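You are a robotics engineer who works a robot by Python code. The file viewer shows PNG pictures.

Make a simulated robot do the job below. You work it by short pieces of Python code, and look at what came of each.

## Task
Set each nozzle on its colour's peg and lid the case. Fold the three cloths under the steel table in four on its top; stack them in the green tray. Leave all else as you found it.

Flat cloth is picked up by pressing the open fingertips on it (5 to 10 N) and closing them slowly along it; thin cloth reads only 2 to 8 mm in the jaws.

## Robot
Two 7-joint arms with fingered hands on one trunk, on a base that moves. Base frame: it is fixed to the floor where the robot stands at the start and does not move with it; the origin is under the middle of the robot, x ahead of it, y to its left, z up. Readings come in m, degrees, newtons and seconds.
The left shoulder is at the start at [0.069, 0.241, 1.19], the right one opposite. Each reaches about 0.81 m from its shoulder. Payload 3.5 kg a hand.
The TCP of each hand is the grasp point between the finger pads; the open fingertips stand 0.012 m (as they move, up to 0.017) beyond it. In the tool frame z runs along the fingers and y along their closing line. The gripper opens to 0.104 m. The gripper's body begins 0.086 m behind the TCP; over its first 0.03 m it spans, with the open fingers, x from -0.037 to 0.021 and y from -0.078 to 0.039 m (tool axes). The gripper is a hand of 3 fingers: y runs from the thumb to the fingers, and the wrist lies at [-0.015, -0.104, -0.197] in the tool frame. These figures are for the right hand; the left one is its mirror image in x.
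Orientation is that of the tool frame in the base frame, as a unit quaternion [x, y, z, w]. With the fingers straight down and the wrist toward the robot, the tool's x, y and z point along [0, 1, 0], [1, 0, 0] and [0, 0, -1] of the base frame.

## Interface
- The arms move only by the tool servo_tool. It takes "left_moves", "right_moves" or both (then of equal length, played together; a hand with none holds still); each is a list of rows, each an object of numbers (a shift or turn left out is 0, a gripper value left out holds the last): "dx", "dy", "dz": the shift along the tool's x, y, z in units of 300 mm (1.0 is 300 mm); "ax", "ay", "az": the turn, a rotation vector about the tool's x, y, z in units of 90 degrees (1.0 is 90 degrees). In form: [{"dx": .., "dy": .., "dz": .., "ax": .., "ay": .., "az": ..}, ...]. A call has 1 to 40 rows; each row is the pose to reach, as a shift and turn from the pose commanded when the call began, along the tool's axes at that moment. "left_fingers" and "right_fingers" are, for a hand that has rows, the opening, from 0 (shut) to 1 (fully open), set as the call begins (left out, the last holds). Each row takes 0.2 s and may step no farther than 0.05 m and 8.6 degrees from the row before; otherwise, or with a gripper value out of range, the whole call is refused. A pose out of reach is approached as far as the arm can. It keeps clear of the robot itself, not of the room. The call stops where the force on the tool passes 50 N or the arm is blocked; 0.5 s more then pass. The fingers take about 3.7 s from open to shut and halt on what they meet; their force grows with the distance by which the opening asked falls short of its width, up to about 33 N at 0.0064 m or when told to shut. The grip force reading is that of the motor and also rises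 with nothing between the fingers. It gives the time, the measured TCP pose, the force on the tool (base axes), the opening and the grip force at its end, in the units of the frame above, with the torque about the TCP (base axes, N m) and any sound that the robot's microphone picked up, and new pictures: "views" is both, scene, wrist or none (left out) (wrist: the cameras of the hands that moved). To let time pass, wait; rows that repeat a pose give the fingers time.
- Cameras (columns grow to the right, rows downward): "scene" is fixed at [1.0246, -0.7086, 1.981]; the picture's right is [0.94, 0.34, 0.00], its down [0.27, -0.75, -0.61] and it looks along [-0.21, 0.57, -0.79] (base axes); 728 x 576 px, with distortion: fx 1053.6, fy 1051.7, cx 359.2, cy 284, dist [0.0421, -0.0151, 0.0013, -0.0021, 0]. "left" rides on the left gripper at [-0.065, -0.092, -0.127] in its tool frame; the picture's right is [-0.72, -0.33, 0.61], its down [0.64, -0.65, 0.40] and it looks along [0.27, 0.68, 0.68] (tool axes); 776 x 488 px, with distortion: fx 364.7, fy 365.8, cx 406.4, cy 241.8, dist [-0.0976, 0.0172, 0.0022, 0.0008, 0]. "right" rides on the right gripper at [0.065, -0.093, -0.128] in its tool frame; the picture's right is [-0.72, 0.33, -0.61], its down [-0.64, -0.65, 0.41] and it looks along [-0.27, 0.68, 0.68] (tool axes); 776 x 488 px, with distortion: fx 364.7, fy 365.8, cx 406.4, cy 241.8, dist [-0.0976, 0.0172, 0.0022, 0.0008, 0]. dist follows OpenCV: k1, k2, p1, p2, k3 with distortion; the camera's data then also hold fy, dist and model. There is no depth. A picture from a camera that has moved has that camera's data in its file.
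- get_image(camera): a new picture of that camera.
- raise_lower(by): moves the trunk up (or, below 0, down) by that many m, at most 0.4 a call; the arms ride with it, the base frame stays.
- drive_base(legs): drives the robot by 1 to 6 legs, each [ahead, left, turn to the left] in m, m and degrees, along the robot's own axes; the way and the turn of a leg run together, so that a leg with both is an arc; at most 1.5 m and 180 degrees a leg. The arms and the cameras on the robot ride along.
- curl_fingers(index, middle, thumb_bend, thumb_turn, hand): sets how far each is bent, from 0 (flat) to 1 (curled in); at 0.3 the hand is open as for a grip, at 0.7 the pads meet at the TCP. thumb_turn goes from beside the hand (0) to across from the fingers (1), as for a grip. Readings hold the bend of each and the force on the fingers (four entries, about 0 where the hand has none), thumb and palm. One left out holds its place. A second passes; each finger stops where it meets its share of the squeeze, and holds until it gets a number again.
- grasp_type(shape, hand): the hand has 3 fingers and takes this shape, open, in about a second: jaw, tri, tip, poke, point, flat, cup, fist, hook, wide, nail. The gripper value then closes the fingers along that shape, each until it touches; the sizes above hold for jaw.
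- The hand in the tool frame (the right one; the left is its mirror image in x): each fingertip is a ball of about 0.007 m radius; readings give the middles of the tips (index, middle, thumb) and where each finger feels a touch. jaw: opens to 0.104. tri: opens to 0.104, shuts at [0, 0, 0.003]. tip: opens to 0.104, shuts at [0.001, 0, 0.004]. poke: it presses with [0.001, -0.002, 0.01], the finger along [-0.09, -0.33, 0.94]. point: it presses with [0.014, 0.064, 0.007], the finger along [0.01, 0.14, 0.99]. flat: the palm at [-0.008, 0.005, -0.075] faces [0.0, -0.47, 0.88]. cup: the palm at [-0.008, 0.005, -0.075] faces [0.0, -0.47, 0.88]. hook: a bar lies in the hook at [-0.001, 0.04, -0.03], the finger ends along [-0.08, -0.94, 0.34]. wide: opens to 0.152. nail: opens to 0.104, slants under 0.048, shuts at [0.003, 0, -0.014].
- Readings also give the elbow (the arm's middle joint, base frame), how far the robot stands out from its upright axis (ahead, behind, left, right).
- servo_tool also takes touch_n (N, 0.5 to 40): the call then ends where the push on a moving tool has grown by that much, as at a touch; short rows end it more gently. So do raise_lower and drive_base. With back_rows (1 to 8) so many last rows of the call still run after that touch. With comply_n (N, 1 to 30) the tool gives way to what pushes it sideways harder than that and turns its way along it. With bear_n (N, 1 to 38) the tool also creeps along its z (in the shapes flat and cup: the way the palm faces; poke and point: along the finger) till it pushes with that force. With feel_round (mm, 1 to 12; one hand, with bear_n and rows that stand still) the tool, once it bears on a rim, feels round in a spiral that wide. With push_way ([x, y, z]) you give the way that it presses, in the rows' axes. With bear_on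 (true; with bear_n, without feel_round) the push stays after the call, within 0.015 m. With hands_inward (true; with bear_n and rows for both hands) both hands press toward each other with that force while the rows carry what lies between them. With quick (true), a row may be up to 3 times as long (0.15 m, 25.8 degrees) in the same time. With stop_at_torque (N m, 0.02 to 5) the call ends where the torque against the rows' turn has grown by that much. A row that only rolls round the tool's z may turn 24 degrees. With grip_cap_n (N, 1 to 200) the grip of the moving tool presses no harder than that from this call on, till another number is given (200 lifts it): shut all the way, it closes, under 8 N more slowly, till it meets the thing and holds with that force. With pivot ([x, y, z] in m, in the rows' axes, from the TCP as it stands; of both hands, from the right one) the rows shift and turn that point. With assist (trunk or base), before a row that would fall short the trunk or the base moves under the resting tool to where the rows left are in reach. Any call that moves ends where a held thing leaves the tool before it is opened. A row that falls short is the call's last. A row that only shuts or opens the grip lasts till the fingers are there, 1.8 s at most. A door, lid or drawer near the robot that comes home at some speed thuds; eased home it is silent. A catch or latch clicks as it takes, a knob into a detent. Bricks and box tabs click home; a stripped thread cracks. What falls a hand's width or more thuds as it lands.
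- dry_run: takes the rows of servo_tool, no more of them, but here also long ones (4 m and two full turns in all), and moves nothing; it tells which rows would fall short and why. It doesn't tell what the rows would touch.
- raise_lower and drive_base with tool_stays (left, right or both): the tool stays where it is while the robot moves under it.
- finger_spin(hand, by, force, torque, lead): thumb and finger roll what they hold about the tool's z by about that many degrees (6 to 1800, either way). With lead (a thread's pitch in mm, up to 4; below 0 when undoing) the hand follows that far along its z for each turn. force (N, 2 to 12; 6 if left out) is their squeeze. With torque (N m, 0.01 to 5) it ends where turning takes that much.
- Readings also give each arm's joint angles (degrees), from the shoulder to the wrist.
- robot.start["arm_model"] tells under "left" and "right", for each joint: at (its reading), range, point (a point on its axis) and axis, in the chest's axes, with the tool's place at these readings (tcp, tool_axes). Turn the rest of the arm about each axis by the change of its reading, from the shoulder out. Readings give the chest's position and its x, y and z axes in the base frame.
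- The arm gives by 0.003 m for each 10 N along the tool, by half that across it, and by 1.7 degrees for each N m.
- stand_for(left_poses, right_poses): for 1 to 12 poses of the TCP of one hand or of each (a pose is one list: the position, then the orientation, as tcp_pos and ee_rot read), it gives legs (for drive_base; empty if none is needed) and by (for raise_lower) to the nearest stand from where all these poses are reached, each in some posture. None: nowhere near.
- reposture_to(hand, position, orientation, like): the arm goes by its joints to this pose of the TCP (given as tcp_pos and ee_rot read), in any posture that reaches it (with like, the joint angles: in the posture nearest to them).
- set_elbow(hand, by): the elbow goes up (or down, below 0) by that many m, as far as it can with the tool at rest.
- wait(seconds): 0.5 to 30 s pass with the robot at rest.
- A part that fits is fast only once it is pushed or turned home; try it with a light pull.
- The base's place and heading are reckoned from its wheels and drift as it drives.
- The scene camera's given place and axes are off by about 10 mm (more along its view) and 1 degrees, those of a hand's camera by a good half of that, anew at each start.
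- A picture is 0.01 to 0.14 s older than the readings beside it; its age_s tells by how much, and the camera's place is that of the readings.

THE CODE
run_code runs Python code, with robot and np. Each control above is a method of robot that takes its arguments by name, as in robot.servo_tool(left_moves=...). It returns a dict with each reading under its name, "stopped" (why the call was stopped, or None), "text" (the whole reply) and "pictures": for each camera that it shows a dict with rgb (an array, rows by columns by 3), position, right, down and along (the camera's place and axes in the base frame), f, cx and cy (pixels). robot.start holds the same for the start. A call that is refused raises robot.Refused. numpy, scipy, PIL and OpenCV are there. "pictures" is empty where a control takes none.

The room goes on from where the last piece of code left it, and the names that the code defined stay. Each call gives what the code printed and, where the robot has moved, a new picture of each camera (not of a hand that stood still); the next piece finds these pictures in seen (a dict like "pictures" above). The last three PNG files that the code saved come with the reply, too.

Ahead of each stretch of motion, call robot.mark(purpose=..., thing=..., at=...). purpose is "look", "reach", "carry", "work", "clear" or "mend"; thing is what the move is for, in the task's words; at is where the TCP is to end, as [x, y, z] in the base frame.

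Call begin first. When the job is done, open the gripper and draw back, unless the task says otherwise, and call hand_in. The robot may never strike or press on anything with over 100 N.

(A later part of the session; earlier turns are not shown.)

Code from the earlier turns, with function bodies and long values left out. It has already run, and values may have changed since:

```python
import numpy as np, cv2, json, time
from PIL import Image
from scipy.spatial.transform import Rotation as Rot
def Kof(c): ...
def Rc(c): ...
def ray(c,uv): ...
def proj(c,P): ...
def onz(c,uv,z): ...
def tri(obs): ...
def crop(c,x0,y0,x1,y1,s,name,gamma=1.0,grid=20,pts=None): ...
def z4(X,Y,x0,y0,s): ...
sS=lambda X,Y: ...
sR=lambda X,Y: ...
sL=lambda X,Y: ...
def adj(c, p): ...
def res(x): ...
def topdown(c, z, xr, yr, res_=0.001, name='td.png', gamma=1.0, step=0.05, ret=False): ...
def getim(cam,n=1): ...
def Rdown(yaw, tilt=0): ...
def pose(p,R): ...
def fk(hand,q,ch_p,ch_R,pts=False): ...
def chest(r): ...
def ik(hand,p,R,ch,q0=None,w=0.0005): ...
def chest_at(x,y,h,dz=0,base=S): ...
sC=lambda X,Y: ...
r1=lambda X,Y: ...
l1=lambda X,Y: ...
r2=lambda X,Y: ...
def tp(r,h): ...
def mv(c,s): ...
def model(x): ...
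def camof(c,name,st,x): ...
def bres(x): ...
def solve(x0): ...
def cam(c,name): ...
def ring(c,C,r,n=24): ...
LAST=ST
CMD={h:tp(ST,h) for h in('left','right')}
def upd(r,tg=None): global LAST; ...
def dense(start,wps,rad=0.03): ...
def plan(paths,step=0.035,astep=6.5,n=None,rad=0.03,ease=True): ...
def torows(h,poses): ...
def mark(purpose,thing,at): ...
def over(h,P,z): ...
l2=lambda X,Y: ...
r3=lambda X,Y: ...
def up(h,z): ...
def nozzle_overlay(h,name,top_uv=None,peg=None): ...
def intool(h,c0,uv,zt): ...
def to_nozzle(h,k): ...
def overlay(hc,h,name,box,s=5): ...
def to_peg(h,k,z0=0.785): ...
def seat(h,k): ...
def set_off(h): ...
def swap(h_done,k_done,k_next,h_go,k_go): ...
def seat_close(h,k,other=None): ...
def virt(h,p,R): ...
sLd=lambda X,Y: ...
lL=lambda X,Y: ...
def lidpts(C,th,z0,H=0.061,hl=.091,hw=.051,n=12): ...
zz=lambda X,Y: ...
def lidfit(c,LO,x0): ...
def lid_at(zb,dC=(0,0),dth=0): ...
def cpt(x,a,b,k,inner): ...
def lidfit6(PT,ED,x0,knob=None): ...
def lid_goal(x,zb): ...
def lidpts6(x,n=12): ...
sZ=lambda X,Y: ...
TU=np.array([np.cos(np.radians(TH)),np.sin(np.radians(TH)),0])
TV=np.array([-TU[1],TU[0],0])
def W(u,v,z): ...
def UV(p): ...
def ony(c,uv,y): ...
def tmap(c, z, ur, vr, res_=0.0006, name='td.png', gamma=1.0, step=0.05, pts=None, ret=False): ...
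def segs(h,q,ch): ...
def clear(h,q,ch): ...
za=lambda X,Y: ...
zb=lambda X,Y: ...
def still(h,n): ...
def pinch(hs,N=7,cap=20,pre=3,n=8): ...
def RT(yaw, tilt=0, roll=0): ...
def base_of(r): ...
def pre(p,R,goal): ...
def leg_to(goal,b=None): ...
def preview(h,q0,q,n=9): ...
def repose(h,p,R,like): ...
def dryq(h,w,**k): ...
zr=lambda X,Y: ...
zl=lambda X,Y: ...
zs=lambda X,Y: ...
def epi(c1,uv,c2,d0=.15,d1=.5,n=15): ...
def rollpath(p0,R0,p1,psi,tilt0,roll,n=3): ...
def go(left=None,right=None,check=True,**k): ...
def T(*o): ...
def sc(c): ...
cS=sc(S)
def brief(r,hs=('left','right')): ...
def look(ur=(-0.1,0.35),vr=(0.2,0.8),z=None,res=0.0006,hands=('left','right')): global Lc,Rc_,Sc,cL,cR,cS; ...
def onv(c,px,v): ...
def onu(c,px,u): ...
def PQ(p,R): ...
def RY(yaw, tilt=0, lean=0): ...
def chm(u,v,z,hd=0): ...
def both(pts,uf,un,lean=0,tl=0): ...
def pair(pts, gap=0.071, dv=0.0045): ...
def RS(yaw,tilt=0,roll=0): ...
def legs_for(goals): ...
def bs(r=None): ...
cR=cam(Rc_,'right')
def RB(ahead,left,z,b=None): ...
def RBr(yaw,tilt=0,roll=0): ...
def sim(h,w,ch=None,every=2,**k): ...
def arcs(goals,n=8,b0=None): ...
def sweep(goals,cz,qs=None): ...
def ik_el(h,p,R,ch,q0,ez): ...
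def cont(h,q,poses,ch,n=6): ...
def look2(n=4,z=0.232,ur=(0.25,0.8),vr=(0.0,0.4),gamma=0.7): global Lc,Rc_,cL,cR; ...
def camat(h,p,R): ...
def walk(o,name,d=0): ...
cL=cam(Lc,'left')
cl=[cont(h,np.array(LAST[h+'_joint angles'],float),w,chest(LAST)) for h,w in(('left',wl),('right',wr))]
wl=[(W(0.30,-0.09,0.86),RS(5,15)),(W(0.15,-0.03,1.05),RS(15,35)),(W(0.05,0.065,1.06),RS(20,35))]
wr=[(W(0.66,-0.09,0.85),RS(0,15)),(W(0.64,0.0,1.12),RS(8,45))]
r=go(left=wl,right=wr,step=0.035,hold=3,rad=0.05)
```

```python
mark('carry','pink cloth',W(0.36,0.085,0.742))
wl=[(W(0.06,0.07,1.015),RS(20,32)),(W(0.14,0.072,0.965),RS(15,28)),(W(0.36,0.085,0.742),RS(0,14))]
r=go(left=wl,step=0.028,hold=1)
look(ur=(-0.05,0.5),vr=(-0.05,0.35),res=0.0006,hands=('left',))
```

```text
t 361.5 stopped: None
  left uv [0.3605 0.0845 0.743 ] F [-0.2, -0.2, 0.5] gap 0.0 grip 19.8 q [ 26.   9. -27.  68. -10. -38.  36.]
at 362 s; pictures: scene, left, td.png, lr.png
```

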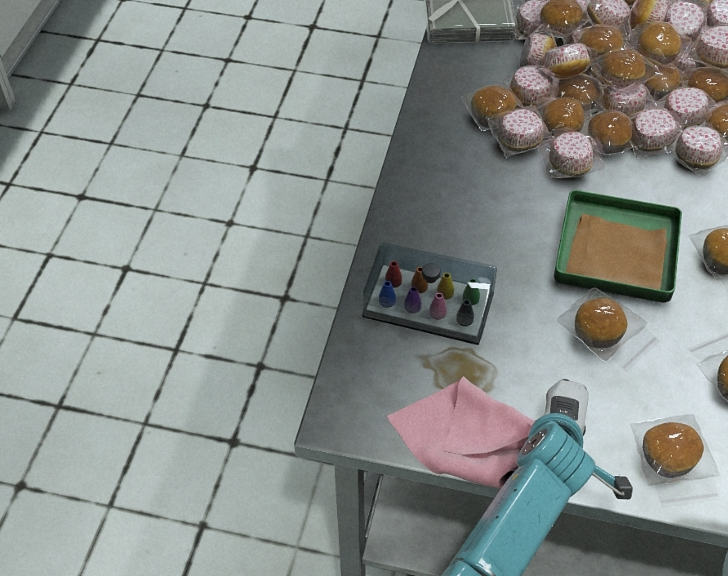

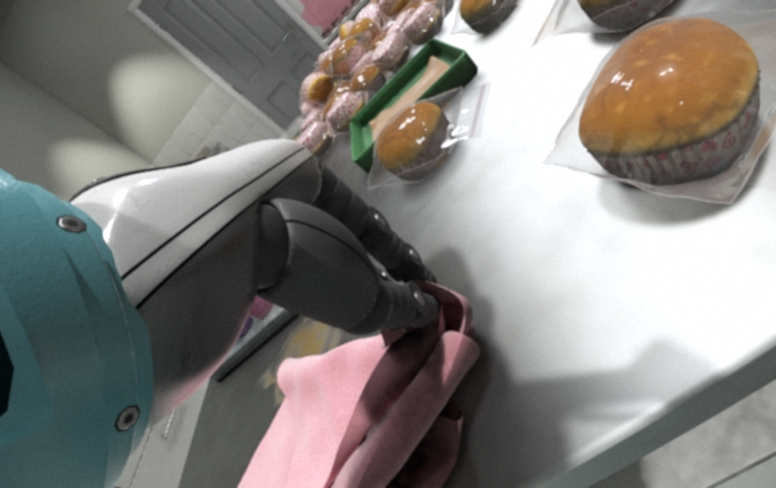

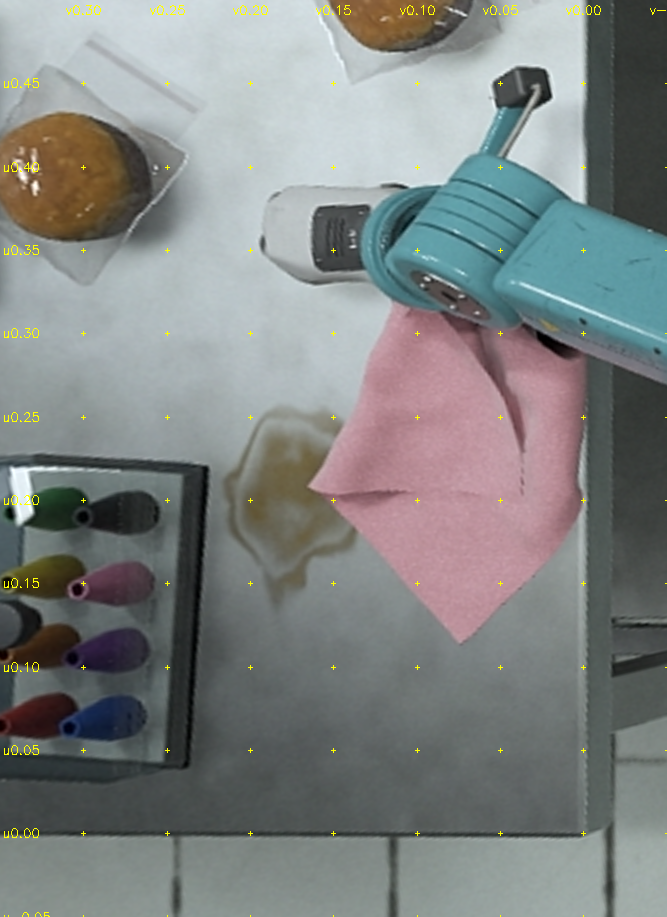

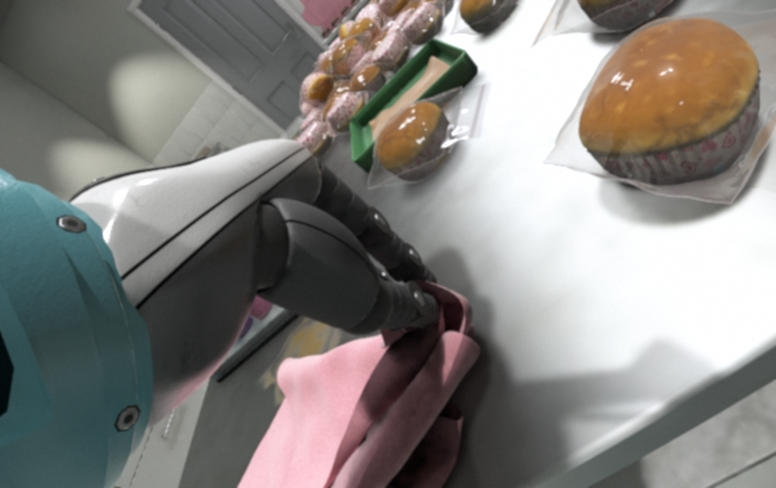

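```python
mark('clear','pink cloth',W(0.33,0.0,0.90))
r=go(left=[(W(0.362,0.095,0.745),RS(0,10))],lf=0.45,n=6,ease=False,quiet=True)
r=go(left=[(W(0.362,0.095,0.80),RS(0,14)),(W(0.30,-0.03,0.90),RS(0,40))],step=0.035)
look(ur=(-0.05,0.5),vr=(-0.05,0.35),res=0.0006,hands=('left',))
G=[(0.14,-0.40,40),(-0.36,-0.12,5),(-0.37,0.48,0)]
sweep(G,1.24);print(legs_for(G),r['stands out'])
```

```text
t 365.3 stopped: None
  left uv [ 0.3003 -0.0307  0.9009] F [-0.2, 0.1, -1.1] gap 0.0464 grip 0.0 q [ -8.  23. -15. 122. -28. -34.  46.]
0.42 -0.52 78 [(0.21, 'hand0'), (0.418, 'elbow0')] wall 0.46
0.32 -0.5 65 [(0.206, 'hand0'), (0.438, 'hand0')] wall 0.44
0.23 -0.46 52 [(0.205, 'hand0'), (0.449, 'hand0')] wall 0.4
0.14 -0.4 40 [(0.205, 'hand0'), (0.459, 'hand0')] wall 0.38
0.0 -0.36 31 [(0.205, 'hand0'), (0.47, 'hand0')] wall 0.37
-0.13 -0.3 22 [(0.205, 'hand0'), (0.472, 'cam0')] wall 0.38
-0.25 -0.22 14 [(0.205, 'hand0'), (0.461, 'cam0')] wall 0.42
-0.36 -0.12 5 [(0.205, 'hand0'), (0.445, 'cam0')] wall 0.48
-0.37 0.03 4 [(0.205, 'hand0'), (0.349, 'elbow0')] wall 0.63
-0.37 0.18 2 [(0.205, 'hand0'), (0.281, 'elbow0')] wall 0.77
-0.37 0.33 1 [(0.205, 'hand0'), (0.264, 'elbow0')] wall 0.92
-0.37 0.48 0 [(0.205, 'hand0'), (0.266, 'elbow0')] wall 1.06
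[[-0.0652456879690758, 0.41218998350332203, -50.0], [-0.36036535378708534, 0.4571020127987567, -35.0], [0.01618628578179081, 0.6000555122004523, -5.0]] [0.53, 0.24, 0.42, 0.37]
at 365 s; pictures: scene, left, td.png, lr.png
```

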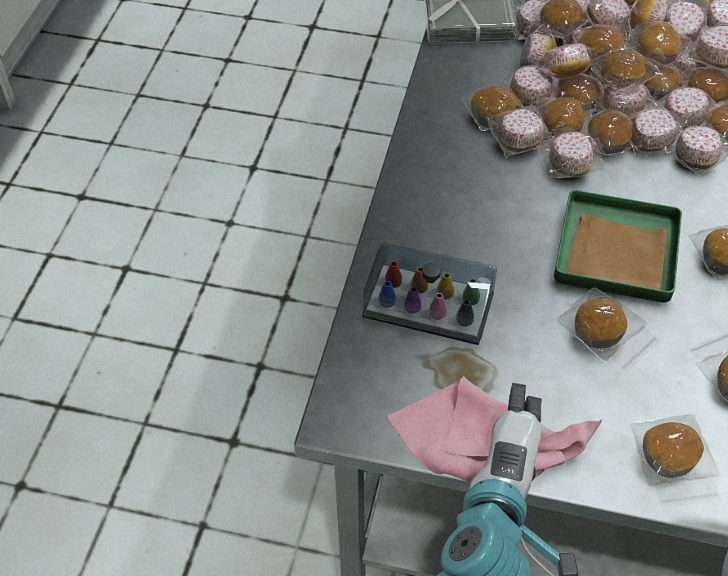

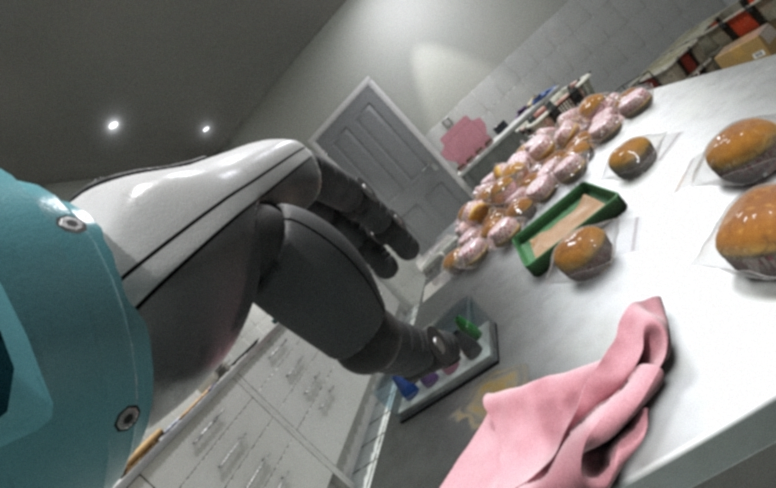

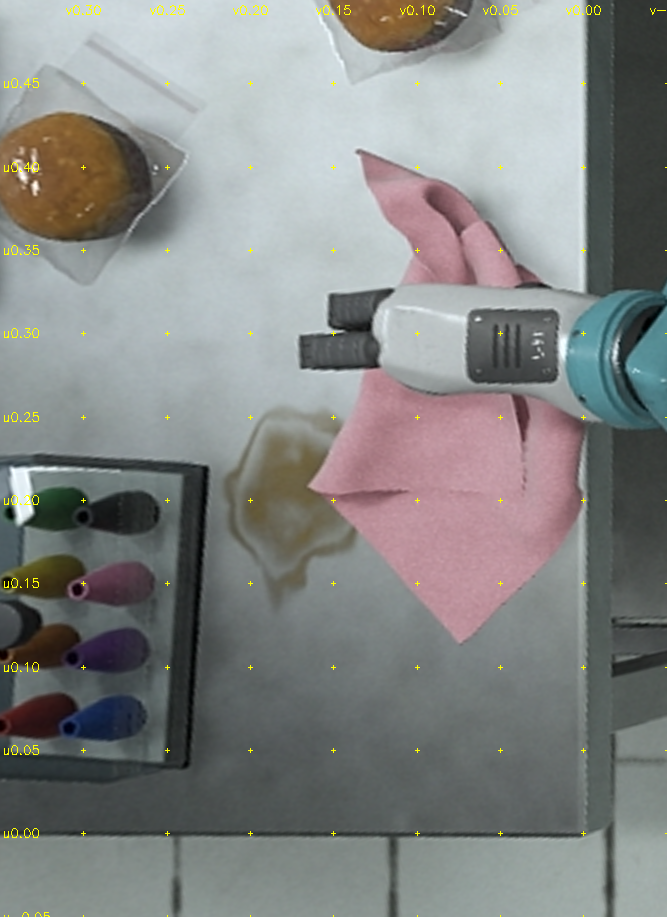

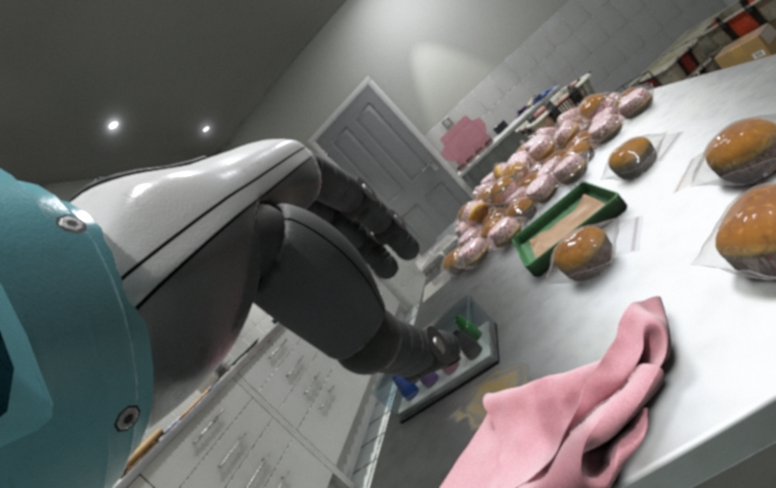

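```python
G=[(0.14,-0.38,40),(-0.375,-0.10,5),(-0.385,0.48,0)]
mark('carry','grey cloth',W(0.13,0.37,1.12))
r=robot.drive_base(legs=legs_for(G));upd(r);brief(r);print(bs())
look(ur=(-0.1,0.55),vr=(0.0,0.8),res=0.0008)
```

```text
t 373.7 stopped: None
  left uv [0.0795 0.7074 0.9008] F [-0.6, -0.3, 0.0] gap 0.0464 grip 0.1 q [ -8.  23. -15. 122. -28. -34.  46.]
  right uv [0.1153 0.368  1.1199] F [1.8, 1.1, -0.9] gap 0.0 grip 20.1 q [ 29.  15. -30. 137. -12. -76.  30.]
(-0.399, 0.473, 0.6)
at 377 s; pictures: scene, right, left, td.png, lr.png
```

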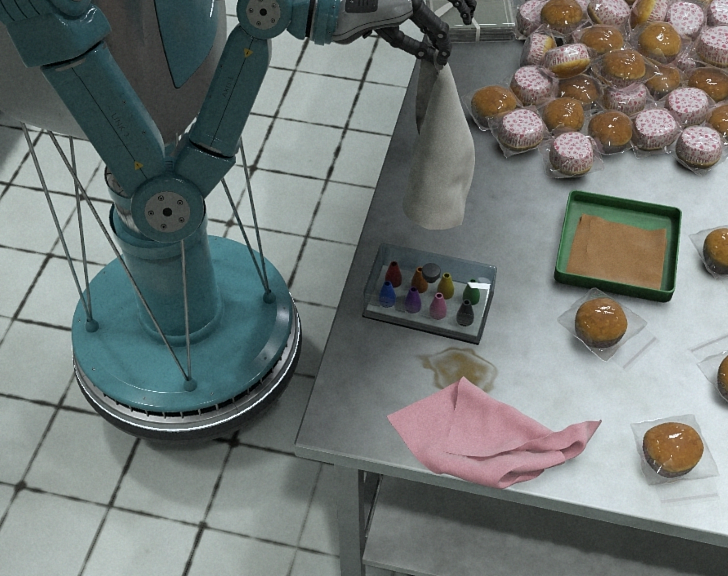

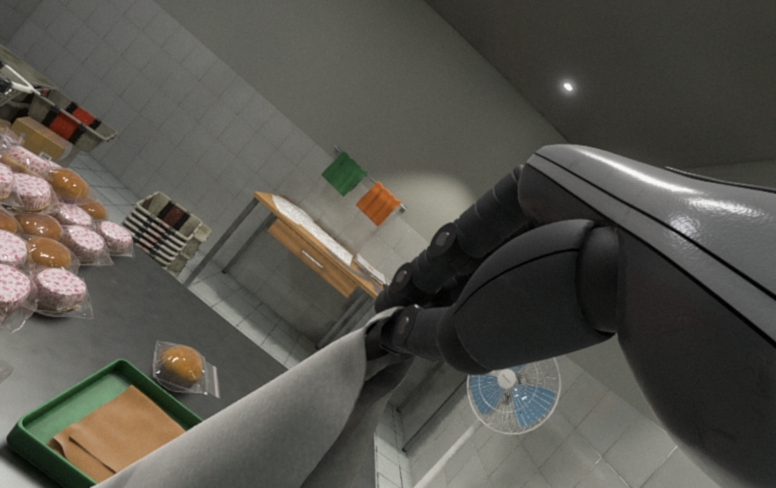

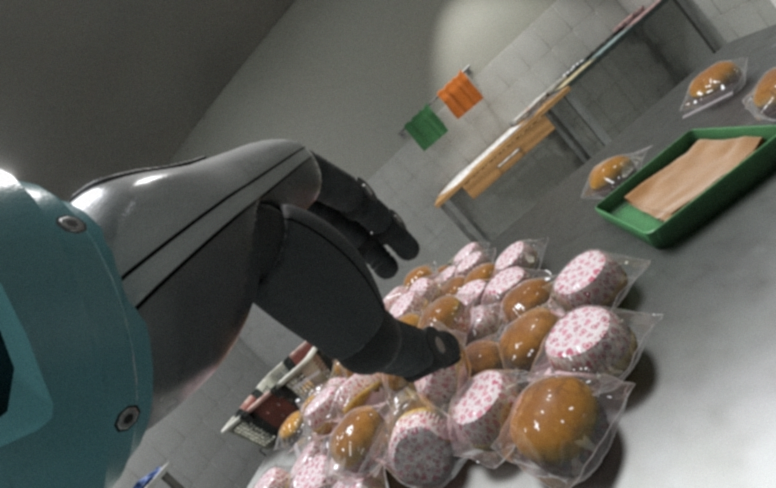

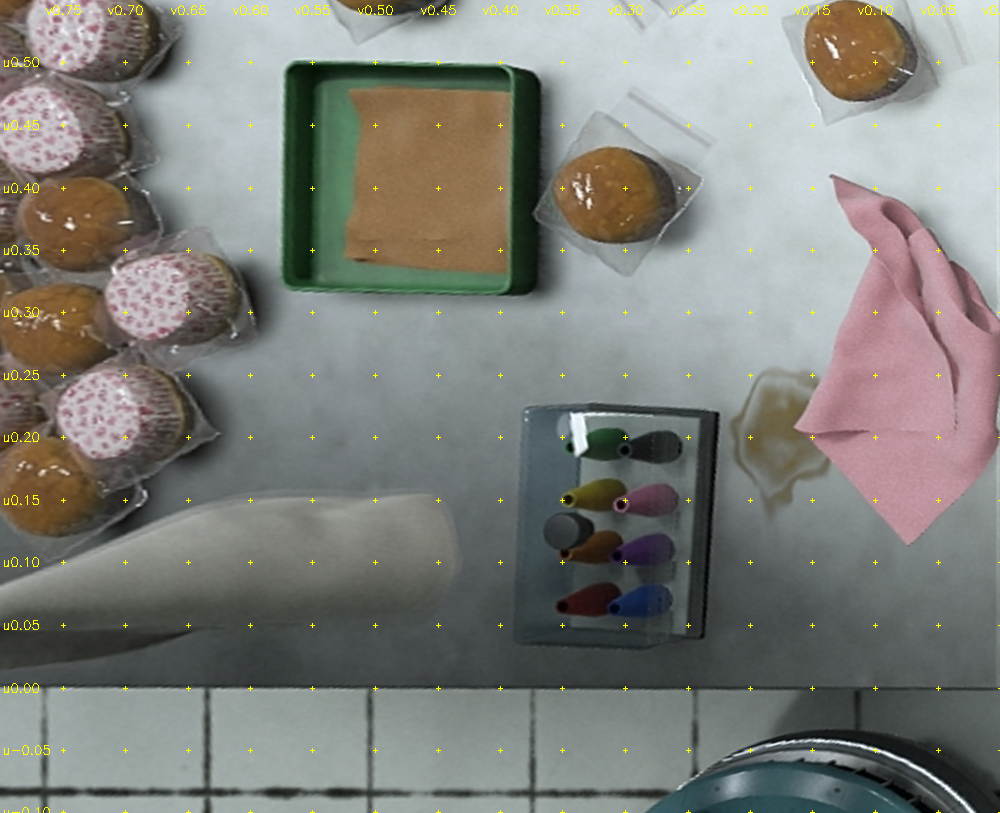

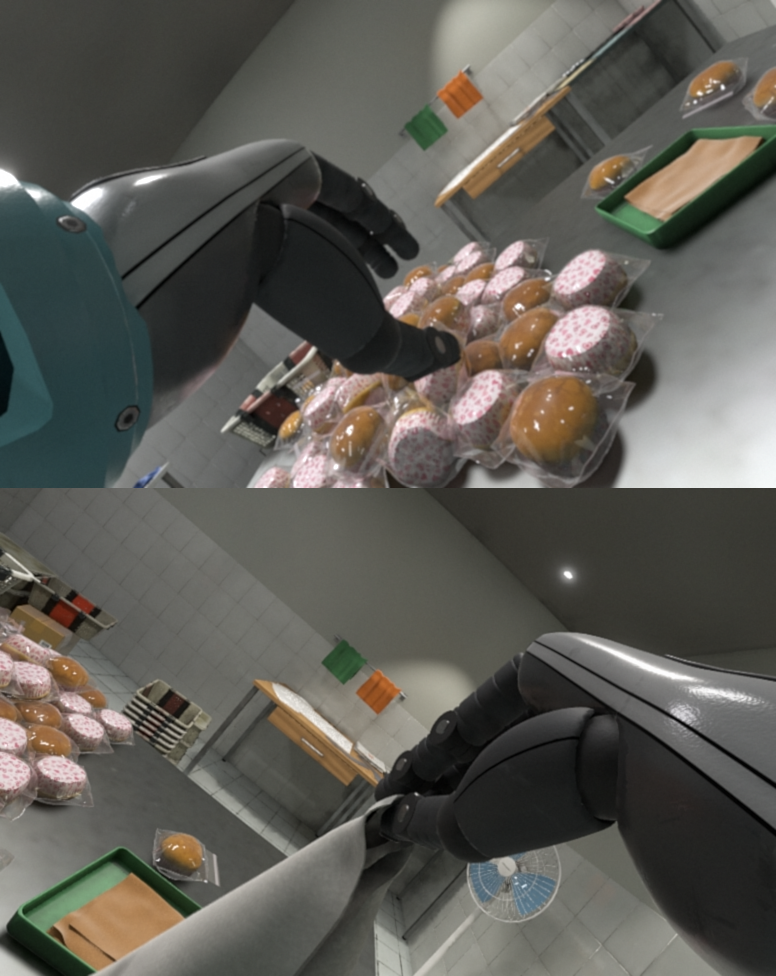

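```python
print('tray via left cam',[UV(onz(cL,p,0.725)) for p in [(595,208),(655,232)]],'via right',[UV(onz(cR,p,0.725)) for p in [(120,360),(9,437)]])
print('scene',[UV(onz(cS,p,0.725)) for p in [(681,207),(570,191)]])
print(proj(cS,np.array([CMD['right'][0]])))
crop(Sc,390,20,500,240,4.5,'s.png',gamma=0.8)
def RZY(z,y):
    z=np.array(z,float);z/=np.linalg.norm(z);y=np.array(y,float);y-=z*(y@z);y/=np.linalg.norm(y)
    return np.c_[TU,TV,[0,0,1]]@np.c_[np.cross(y,z),y,z]
wl=[(W(0.05,0.63,0.88),RT(-20,50,-65)),(W(0.035,0.54,0.855),RT(-28,45,-130))]
sim('left',wl,every=3);print(dryq('left',wl,astep=7.5))
```

```text
tray via left cam [array([0.5013, 0.5458, 0.725 ]), array([0.3222, 0.5423, 0.725 ])] via right [array([0.4912, 0.5452, 0.725 ]), array([0.3054, 0.5385, 0.725 ])]
scene [array([0.4956, 0.5469, 0.725 ]), array([0.3182, 0.5428, 0.725 ])]
[[440.899   48.2655]]
l 0 [ -9  23 -14 122 -26 -32  48] elbow [-0.39  0.83  0.96] 0.0 (0.205, 'hand0')
l 3 [-11  24 -12 119 -15 -22  57] elbow [-0.4   0.83  0.96] 0.0 (0.196, 'hand0')
l 6 [-12  25 -12 113  -5  -9  66] elbow [-0.4   0.84  0.97] 0.0 (0.18, 'hand0')
l 9 [-11  25 -16 105   4   6  75] elbow [-0.4   0.84  0.97] 0.0 (0.159, 'hand0')
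l 12 [ -7  26 -22  99  12  13  86] elbow [-0.38  0.84  0.96] 0.0 (0.139, 'hand0')
l 15 [ -3  27 -31  92  19  19  98] elbow [-0.36  0.84  0.96] 0.0 (0.119, 'hand0')
l 18 [  2  25 -39  84  24  27 112] elbow [-0.34  0.83  0.96] 0.0 (0.097, 'hand0')
l 21 [  6  23 -45  79  26  33 123] elbow [-0.32  0.82  0.95] 0.0 (0.083, 'hand0')
('every row is in reach', 20)
at 377 s; pictures: scene, s.png
```

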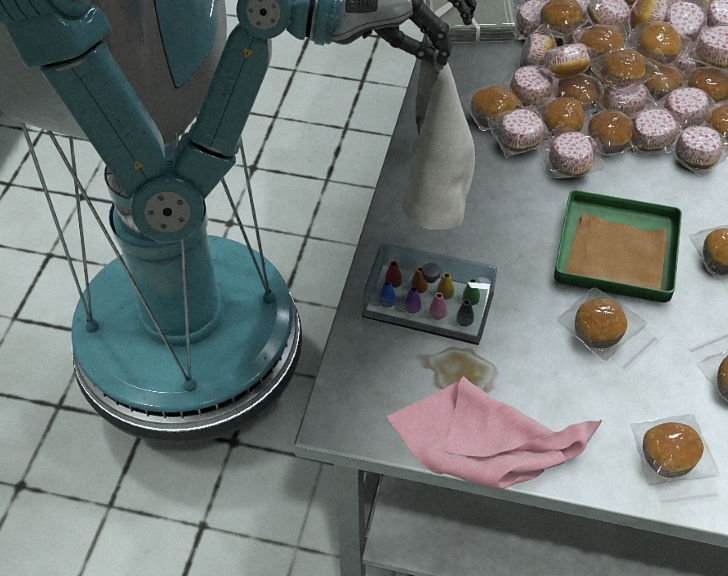

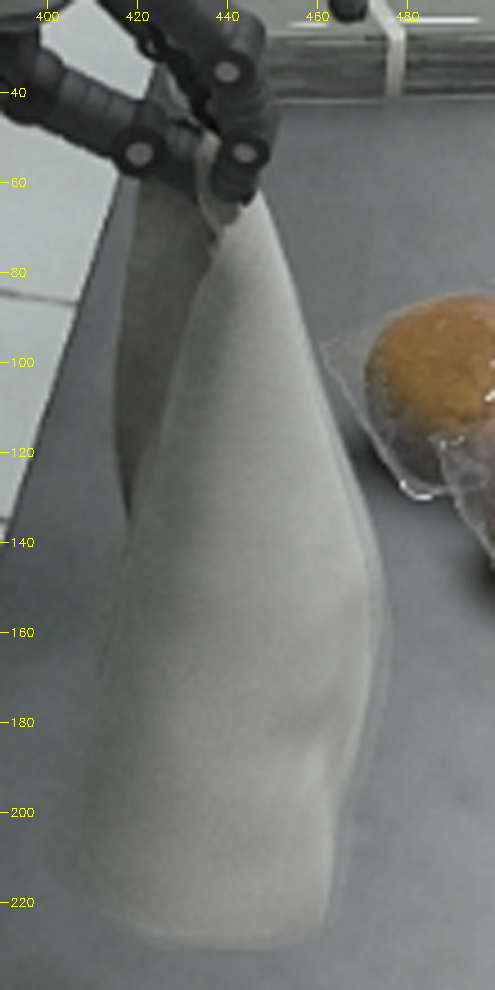

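```python
mark('reach','grey cloth',W(0.035,0.54,0.855))
r=go(left=wl,astep=7.5,lf=0.5)
Lc=getim('left',5);cL=cam(Lc,'left');Rc_=getim('right',3);cR=cam(Rc_,'right');Sc=getim('scene',4);cS=sc(Sc)
def upright(c,target,half=0.2,res=0.0005,name='u.png',gamma=0.7,pts=None):
    # view from the camera's place, level, centred on target
    o=np.array(c['position'],float);d=target-o;D=np.linalg.norm(d[:2]);f=np.r_[d[:2]/D,0];rt=np.cross(f,[0,0,1.])
    xs=np.arange(-half,half,res);zs=np.arange(half,-half,-res);X,Z=np.meshgrid(xs,zs)
    P=target+X.reshape(-1,1)*rt+Z.reshape(-1,1)*np.array([0,0,1.])
    uv=proj(c,P).astype(np.float32);q=(P-o)@Rc(c);uv[(q[:,2]<0.01)|((q[:,0]**2+q[:,1]**2)>2.2*q[:,2]**2)]=-10
    a=cv2.remap(c['rgb'],uv[:,0].reshape(X.shape),uv[:,1].reshape(X.shape),cv2.INTER_CUBIC);a=(255*(a/255.)**gamma).astype(np.uint8)
    for z in np.arange(np.ceil((target[2]-half)/0.05)*0.05,target[2]+half,0.05): cv2.putText(a,'%.2f'%z,(2,int((target[2]+half-z)/res)+4),0,.4,(255,255,0),1)
    Image.fromarray(a).save(name); print('view dir (u,v)',np.round([f@TU,f@TV],2))
upright(cL,W(0.115,0.37,0.93))
crop(Lc,388,0,776,488,2.2,'a.png',gamma=0.7)
```

```text
t 381.6 stopped: None
  left uv [0.0351 0.539  0.8547] F [-2.2, 0.4, 0.4] gap 0.0517 grip 0.1 q [  6.  24. -46.  78.  28.  33. 122.]
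view dir (u,v) [ 0.56 -0.83]
at 382 s; pictures: scene, left, u.png, a.png
```

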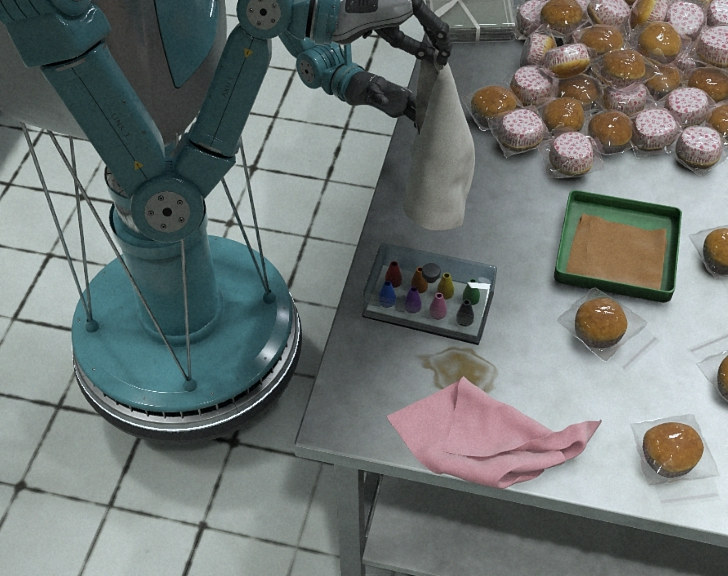

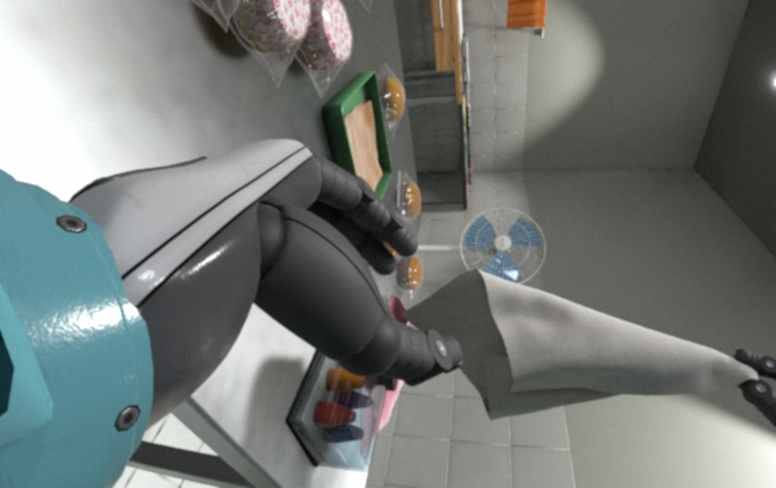

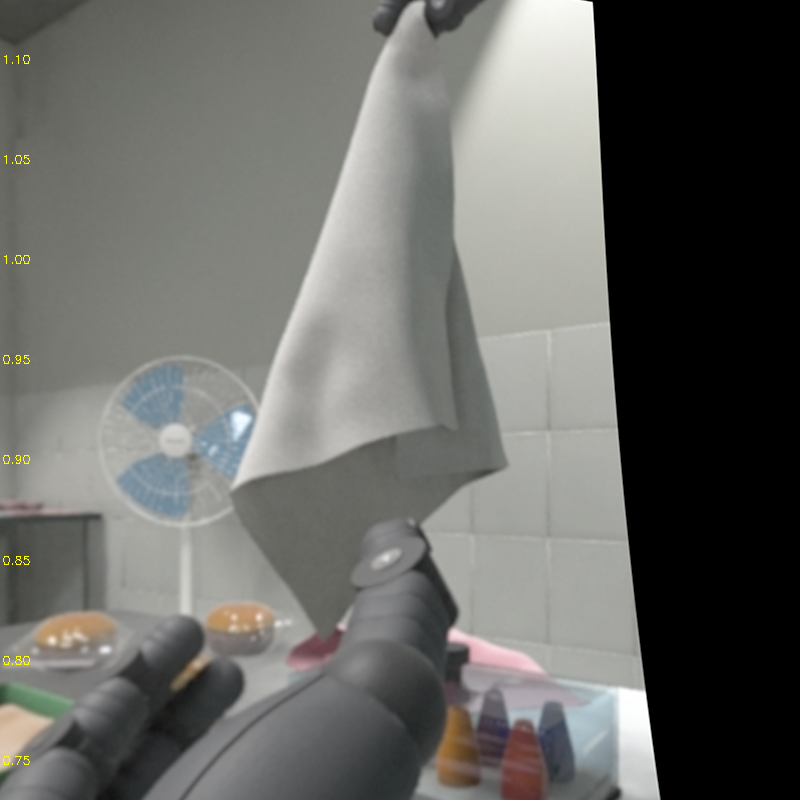

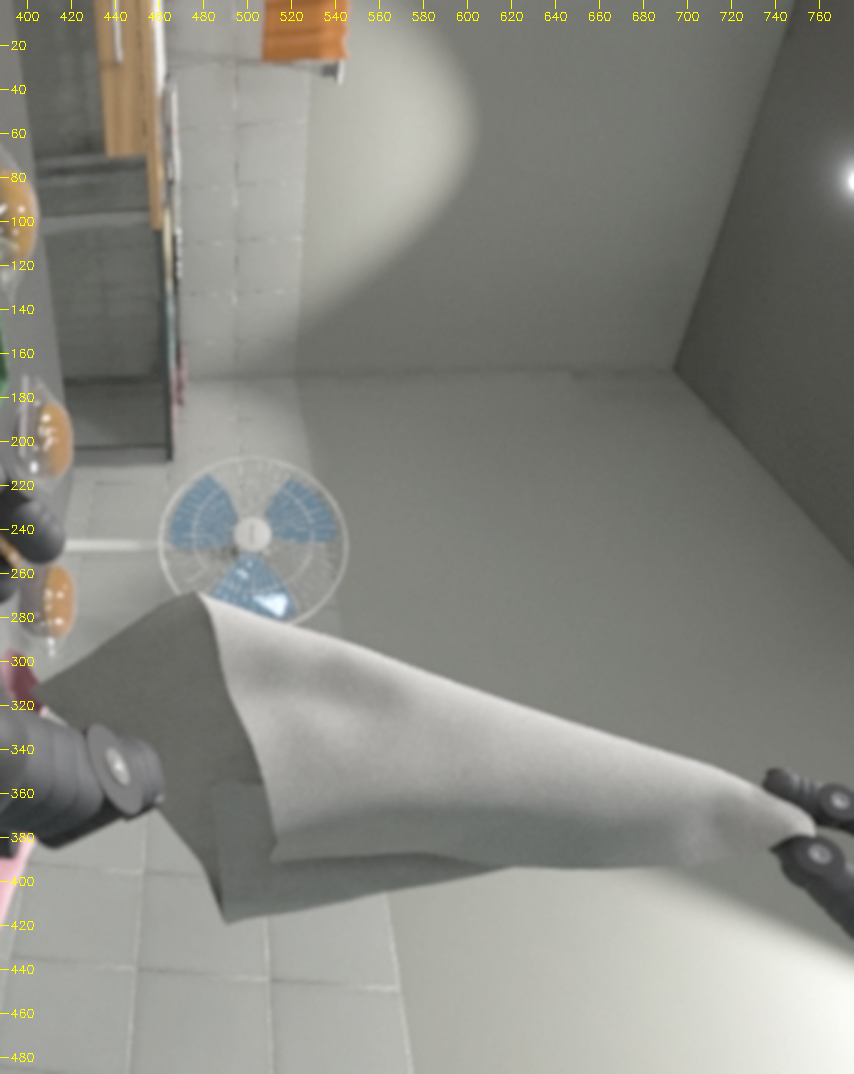

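```python
def along_ray(c,px,ds):
    o,d=ray(c,px); return [o+d*t for t in ds]
A=CMD['right'][0]
for name,px in(('B',(511,390)),('D',(486,356)),('fold r',(490,418)),('fold l',(478,269)),('C',(405,312))):
    print(name)
    for p in along_ray(cL,px,np.arange(0.24,0.42,0.03)): print('   ',UV(p).round(3),'dist A',round(np.linalg.norm(p-A),3),'scene',proj(cS,p[None])[0].round())
edge=np.array([(690,394),(640,393),(600,390),(570,387),(540,388),(511,390)],float)
er=np.array([np.interp(np.linspace(0,5,200),range(6),edge[:,k]) for k in(0,1)]).T
for s_ in[(419,70),(416.5,90),(415.3,112),(417.5,133)]:
    print(s_,min((T((cS,s_),(cL,tuple(q))) for q in er[::2]),key=lambda t:max(t[1])))
```

```text
B
    [0.031 0.461 0.906] dist A 0.248 scene [389. 115.]
    [0.046 0.435 0.908] dist A 0.233 scene [395. 127.]
    [0.061 0.41  0.911] dist A 0.22 scene [402. 139.]
    [0.076 0.384 0.913] dist A 0.211 scene [408. 152.]
    [0.09  0.358 0.915] dist A 0.206 scene [415. 165.]
    [0.105 0.332 0.918] dist A 0.206 scene [422. 178.]
D
    [0.048 0.471 0.891] dist A 0.26 scene [401. 120.]
    [0.065 0.446 0.891] dist A 0.247 scene [409. 132.]
    [0.081 0.422 0.892] dist A 0.237 scene [417. 145.]
    [0.098 0.397 0.893] dist A 0.23 scene [425. 158.]
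    [0.115 0.372 0.893] dist A 0.227 scene [433. 172.]
    [0.132 0.347 0.894] dist A 0.228 scene [442. 186.]
fold r
    [0.017 0.453 0.893] dist A 0.261 scene [379. 124.]
    [0.03  0.426 0.894] dist A 0.248 scene [383. 137.]
    [0.043 0.399 0.895] dist A 0.238 scene [388. 150.]
    [0.056 0.372 0.896] dist A 0.232 scene [393. 164.]
    [0.069 0.345 0.897] dist A 0.229 scene [398. 178.]
    [0.082 0.318 0.898] dist A 0.23 scene [403. 192.]
fold l
    [0.089 0.506 0.886] dist A 0.273 scene [432. 111.]
    [0.111 0.486 0.886] dist A 0.262 scene [444. 122.]
    [0.133 0.466 0.886] dist A 0.254 scene [456. 133.]
    [0.155 0.446 0.886] dist A 0.25 scene [468. 145.]
    [0.177 0.425 0.886] dist A 0.249 scene [481. 157.]
    [0.199 0.405 0.886] dist A 0.252 scene [494. 169.]
C
    [0.065 0.49  0.839] dist A 0.31 scene [414. 138.]
    [0.084 0.468 0.833] dist A 0.305 scene [423. 153.]
    [0.103 0.445 0.828] dist A 0.303 scene [432. 167.]
    [0.122 0.423 0.822] dist A 0.303 scene [442. 182.]
    [0.141 0.401 0.816] dist A 0.307 scene [451. 197.]
    [0.16  0.378 0.81 ] dist A 0.313 scene [461. 213.]
(419, 70) (array([0.0829, 0.3828, 1.0601]), [0.0058, 0.0058])
(416.5, 90) (array([0.086 , 0.3695, 1.0436]), [0.0001, 0.0001])
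(415.3, 112) (array([0.0853, 0.3717, 1.0025]), [0.0, 0.0])
(417.5, 133) (array([0.0908, 0.3659, 0.97  ]), [0.0001, 0.0001])
at 382 s; pictures: none, as the robot has not moved
```

```python
def RH(head,elev):
    # left "handshake": fingers point to heading/elevation, closing line level, thumb on the right
    h,e=np.radians(head),np.radians(elev); return RZY([np.cos(h)*np.cos(e),np.sin(h)*np.cos(e),np.sin(e)],[-np.sin(h),np.cos(h),0])
wr=[(W(0.14,0.43,1.19),RT(-50,45))]
sim('right',wr,every=4);print(dryq('right',wr))
wl=[(W(0.03,0.52,0.90),RH(-12,42))]
sim('left',wl,every=4);print(dryq('left',wl))
q=ik('left',W(0.14,0.46,0.99),RH(-10,48),chest(LAST),LAST['left_joint angles'],w=0.002);print(q)
```

```text
r 0 [ 30  12 -32 136 -17 -79  30] elbow [-0.19  0.19  0.98] 0.0 (0.278, 'elbow0')
r 4 [ 40  -7 -44 120 -51 -97  35] elbow [-0.15  0.29  1.  ] 0.0 (0.282, 'elbow0')
r 8 [  54  -22  -45   90  -70 -110   45] elbow [-0.12  0.37  1.07] 0.0 (0.331, 'elbow0')
r 10 [  58  -22  -47   84  -69 -114   49] elbow [-0.11  0.37  1.09] 0.002 (0.344, 'elbow0')
('every row is in reach', 11)
l 0 [  4  22 -43  79  28  33 118] elbow [-0.33  0.81  0.95] 0.0 (0.085, 'hand0')
l 4 [ -4   3 -30  75  27  44  95] elbow [-0.37  0.72  0.94] 0.0 (0.096, 'hand0')
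l 8 [  0 -13 -23  57  25  68  81] elbow [-0.35  0.64  0.95] 0.0 (0.099, 'hand0')
l 12 [ 26 -22 -60  12  76 109  74] elbow [-0.23  0.58  0.99] 0.001 (0.089, 'wrist0')
l 13 [ 28 -22 -71  11  88 111  73] elbow [-0.23  0.58  0.99] 0.002 (0.09, 'wrist0')
("left hand would fall short: row 12, 13, 14 (row 12: the arm would meet the robot's body; short by 0.002 m and 3.0 degrees; the last pose is in reach with the trunk moved by -0.1 m; with assist the robot looks for a place from which the rows are in reach)", 14)
(array([ 44.8962, -22.    , -89.938 ,  21.6   , 110.5617, 102.0399,  58.7814]), np.float64(0.008488798316071453), np.float64(10.737452346140321))
at 382 s; pictures: scene
```

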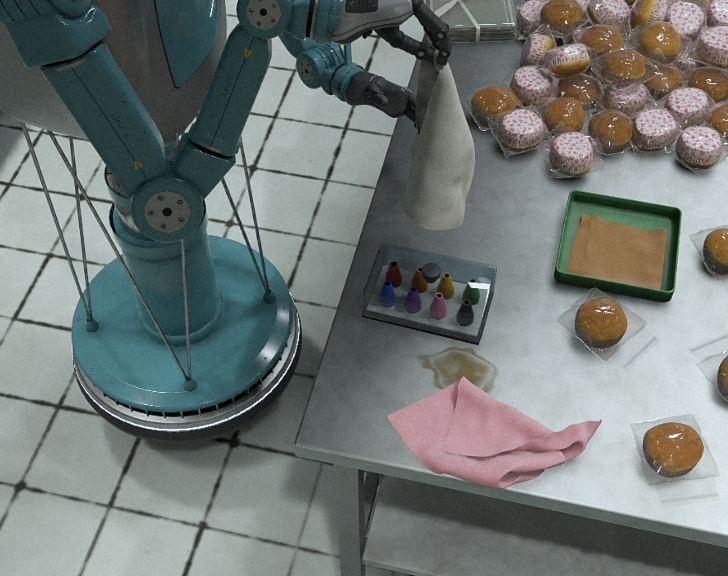

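```python
def RP(head,elev,spin=0):
    # palm up: fingers point to heading/elevation, thumb above; spin turns about the hand's own axis
    h,e=np.radians(head),np.radians(elev); f=np.array([np.cos(h),np.sin(h),0]);k=np.array([0,0,1.])
    R=RZY(f*np.cos(e)+k*np.sin(e),f*np.sin(e)-k*np.cos(e)); ax=R@[0,0.602,0.798]
    return Rot.from_rotvec(ax*np.radians(spin)).as_matrix()@R
def axes(R): return np.round((np.c_[TU,TV,[0,0,1]].T@R).T,2)
print(axes(CMD['left'][1]))
for hd,el,sp in((-40,55,0),(-40,55,20),(-40,65,20),(-40,55,-20),(-25,55,20)):
    R=RP(hd,el,sp);q,w,e=cont('left',np.array(LAST['left_joint angles'],float),[(W(0.06,0.42,0.90),R),(W(0.105,0.375,0.935),R)],chest(LAST))
    print(hd,el,sp,axes(R).tolist(),np.round(q),w,e)
```

```text
[[-0.3  -0.57 -0.77]
 [ 0.88  0.15 -0.45]
 [ 0.37 -0.81  0.45]]
-40 55 0 [[-0.64, -0.77, 0.0], [0.63, -0.53, -0.57], [0.44, -0.37, 0.82]] [ 28.  -2. -62.  54.  36.  42. 164.] (0.083, 'hand0') 0.0
-40 55 20 [[-0.52, -0.79, -0.33], [0.79, -0.31, -0.53], [0.32, -0.53, 0.78]] [ 28.  -2. -58.  52.  31.  42. 148.] (0.077, 'wrist0') 0.0
-40 65 20 [[-0.48, -0.82, -0.3], [0.85, -0.36, -0.38], [0.2, -0.44, 0.87]] [ 38. -19. -58.  11.  25.  71. 160.] (0.041, 'wrist0') 0.0
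-40 55 -20 [[-0.68, -0.65, 0.33], [0.44, -0.73, -0.53], [0.58, -0.22, 0.78]] [ 36.   1. -81.  57.  64.  49. 171.] (0.082, 'hand0') 0.0
-25 55 20 [[-0.3, -0.9, -0.33], [0.84, -0.09, -0.53], [0.44, -0.43, 0.78]] [ 21. -11. -48.  49.  34.  45. 131.] (0.084, 'hand0') 0.0
at 382 s; pictures: none, as the robot has not moved
```

```python
cL1=cL
RG=RP(-36,53,5)
def tcp_for(ft,R,y=0.028,x=0.002): return ft-R@np.array([x,y,0.003])
nin=np.array([0.76,-0.65]);P0=np.array([0.104,0.375])
p=P0-0.055*nin
r=go(left=[(tcp_for(W(*p,0.885),RG),RG)],lf=0.42,step=0.025)
Lc=getim('left',5);cL=cam(Lc,'left');Sc=getim('scene',4);cS=sc(Sc)
upright(cL,W(0.11,0.375,0.92),half=0.13,res=0.0003)
crop(Lc,350,180,650,488,3.2,'a.png',gamma=0.7,grid=10)
```

```text
t 383.9 stopped: None
  left uv [0.0438 0.4239 0.8993] F [-3.2, 0.5, 0.3] gap 0.0426 grip 0.1 q [ 15.   6. -59.  66.  37.  43. 152.]
view dir (u,v) [ 0.65 -0.76]
at 384 s; pictures: scene, left, u.png, a.png
```

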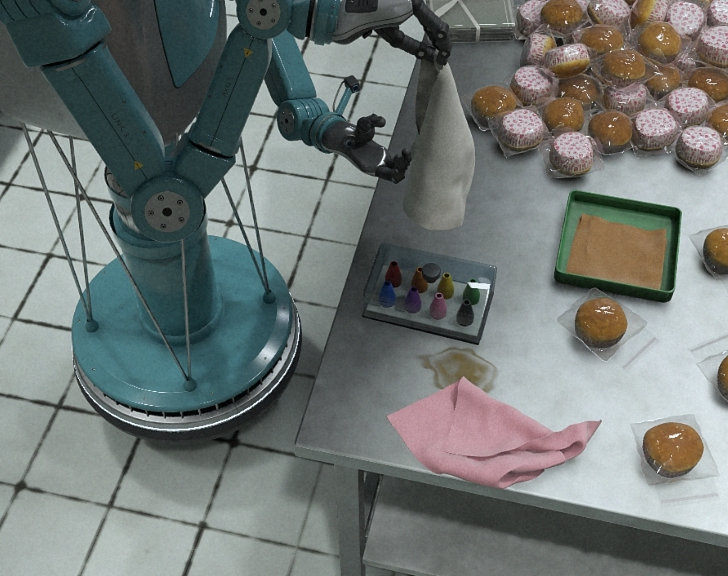

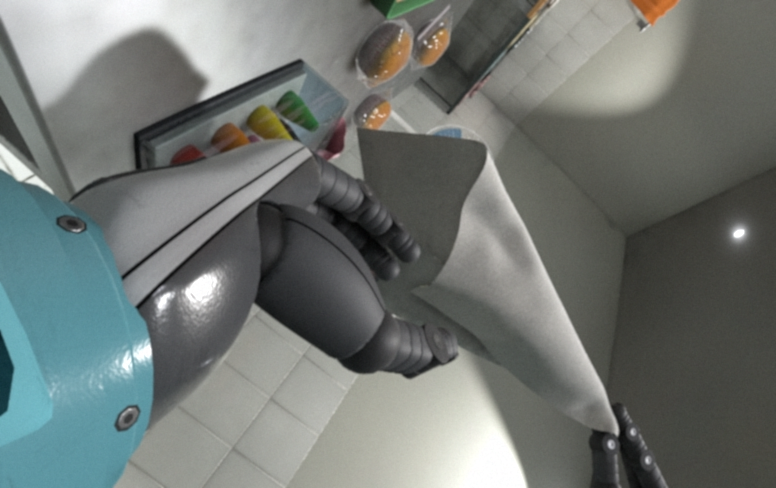

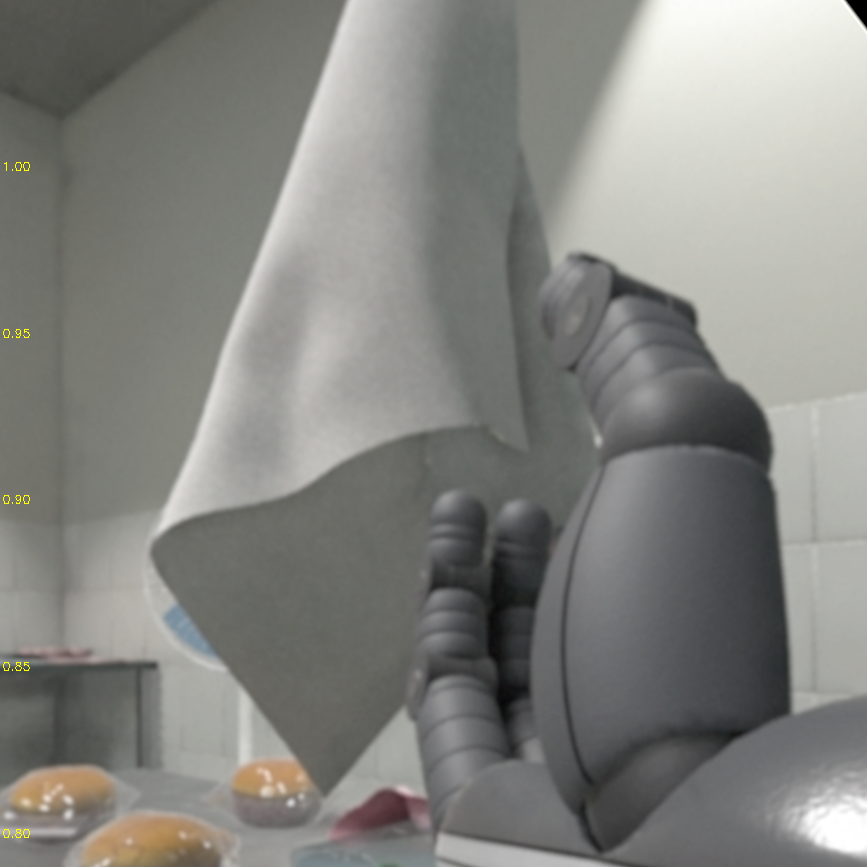

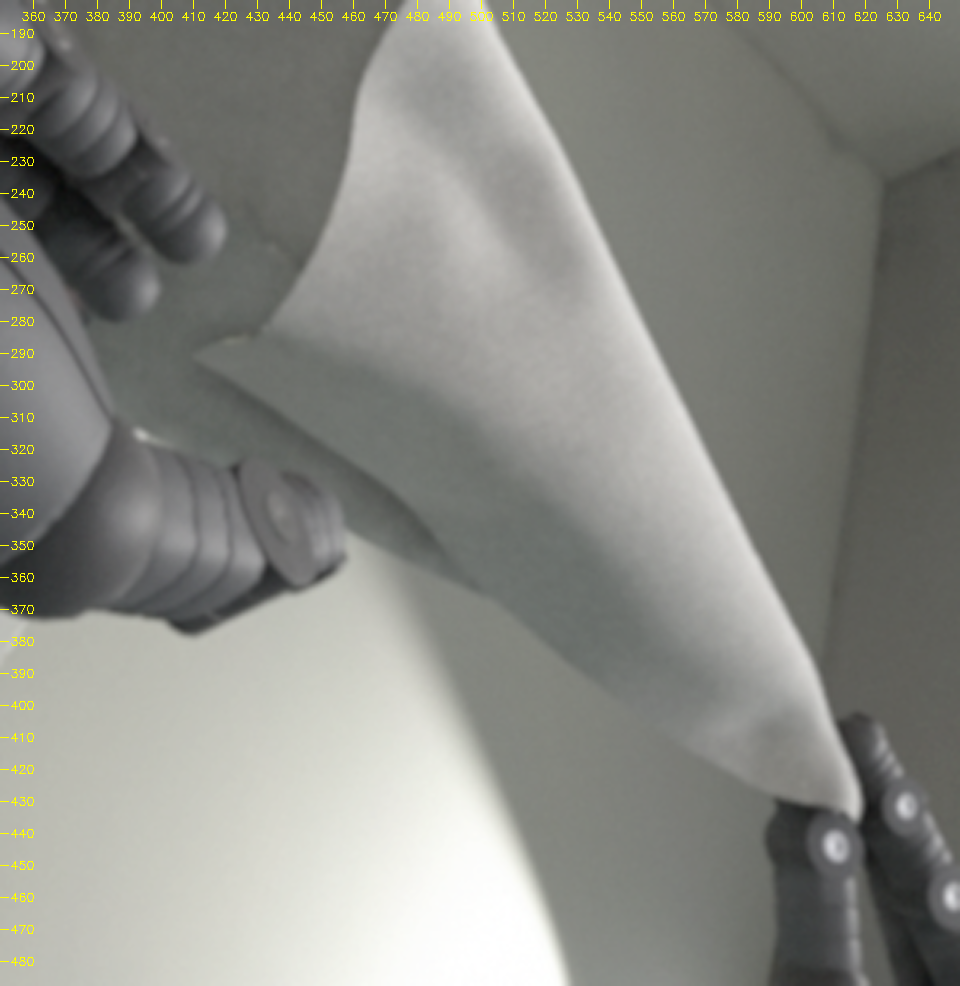

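```python
print(UV(np.array(cL1['position'])),UV(np.array(cL['position'])))
for n,a,b in(('B',(511,390),(411,291)),('kink',(511.5,377),(431,284)),('C',(404,312),(358,128)),('farfold',(478,269),(485,143)),('cross',(508,358),(445,264)),('top',(757,379),(618,436))):
    print(n,T((cL1,a),(cL,b)))
print('C w scene',T((cL,(358,128)),(cS,(461,227))),'fold',T((cL,(485,143)),(cS,(474,152))))
crop(Lc,370,200,480,330,8,'a.png',gamma=1.0,grid=10)
crop(Sc,380,100,490,240,6,'s.png',gamma=0.8)
```

```text
[-0.0882  0.6689  0.8864] [-0.0557  0.571   0.8591]
B (array([0.0919, 0.3538, 0.9161]), [0.0008, 0.0008])
kink (array([0.08  , 0.3932, 0.9139]), [0.0017, 0.0017])
C (array([0.1808, 0.3544, 0.8014]), [0.001, 0.001])
farfold (array([0.1656, 0.4363, 0.8846]), [0.0012, 0.0012])
cross (array([0.0897, 0.4053, 0.9111]), [0.0019, 0.0019])
top (array([0.0947, 0.3814, 1.1143]), [0.0007, 0.0007])
C w scene (array([0.1674, 0.3619, 0.8012]), [0.0042, 0.0042]) fold (array([0.1653, 0.4364, 0.883 ]), [0.0007, 0.0007])
at 384 s; pictures: a.png, s.png
```

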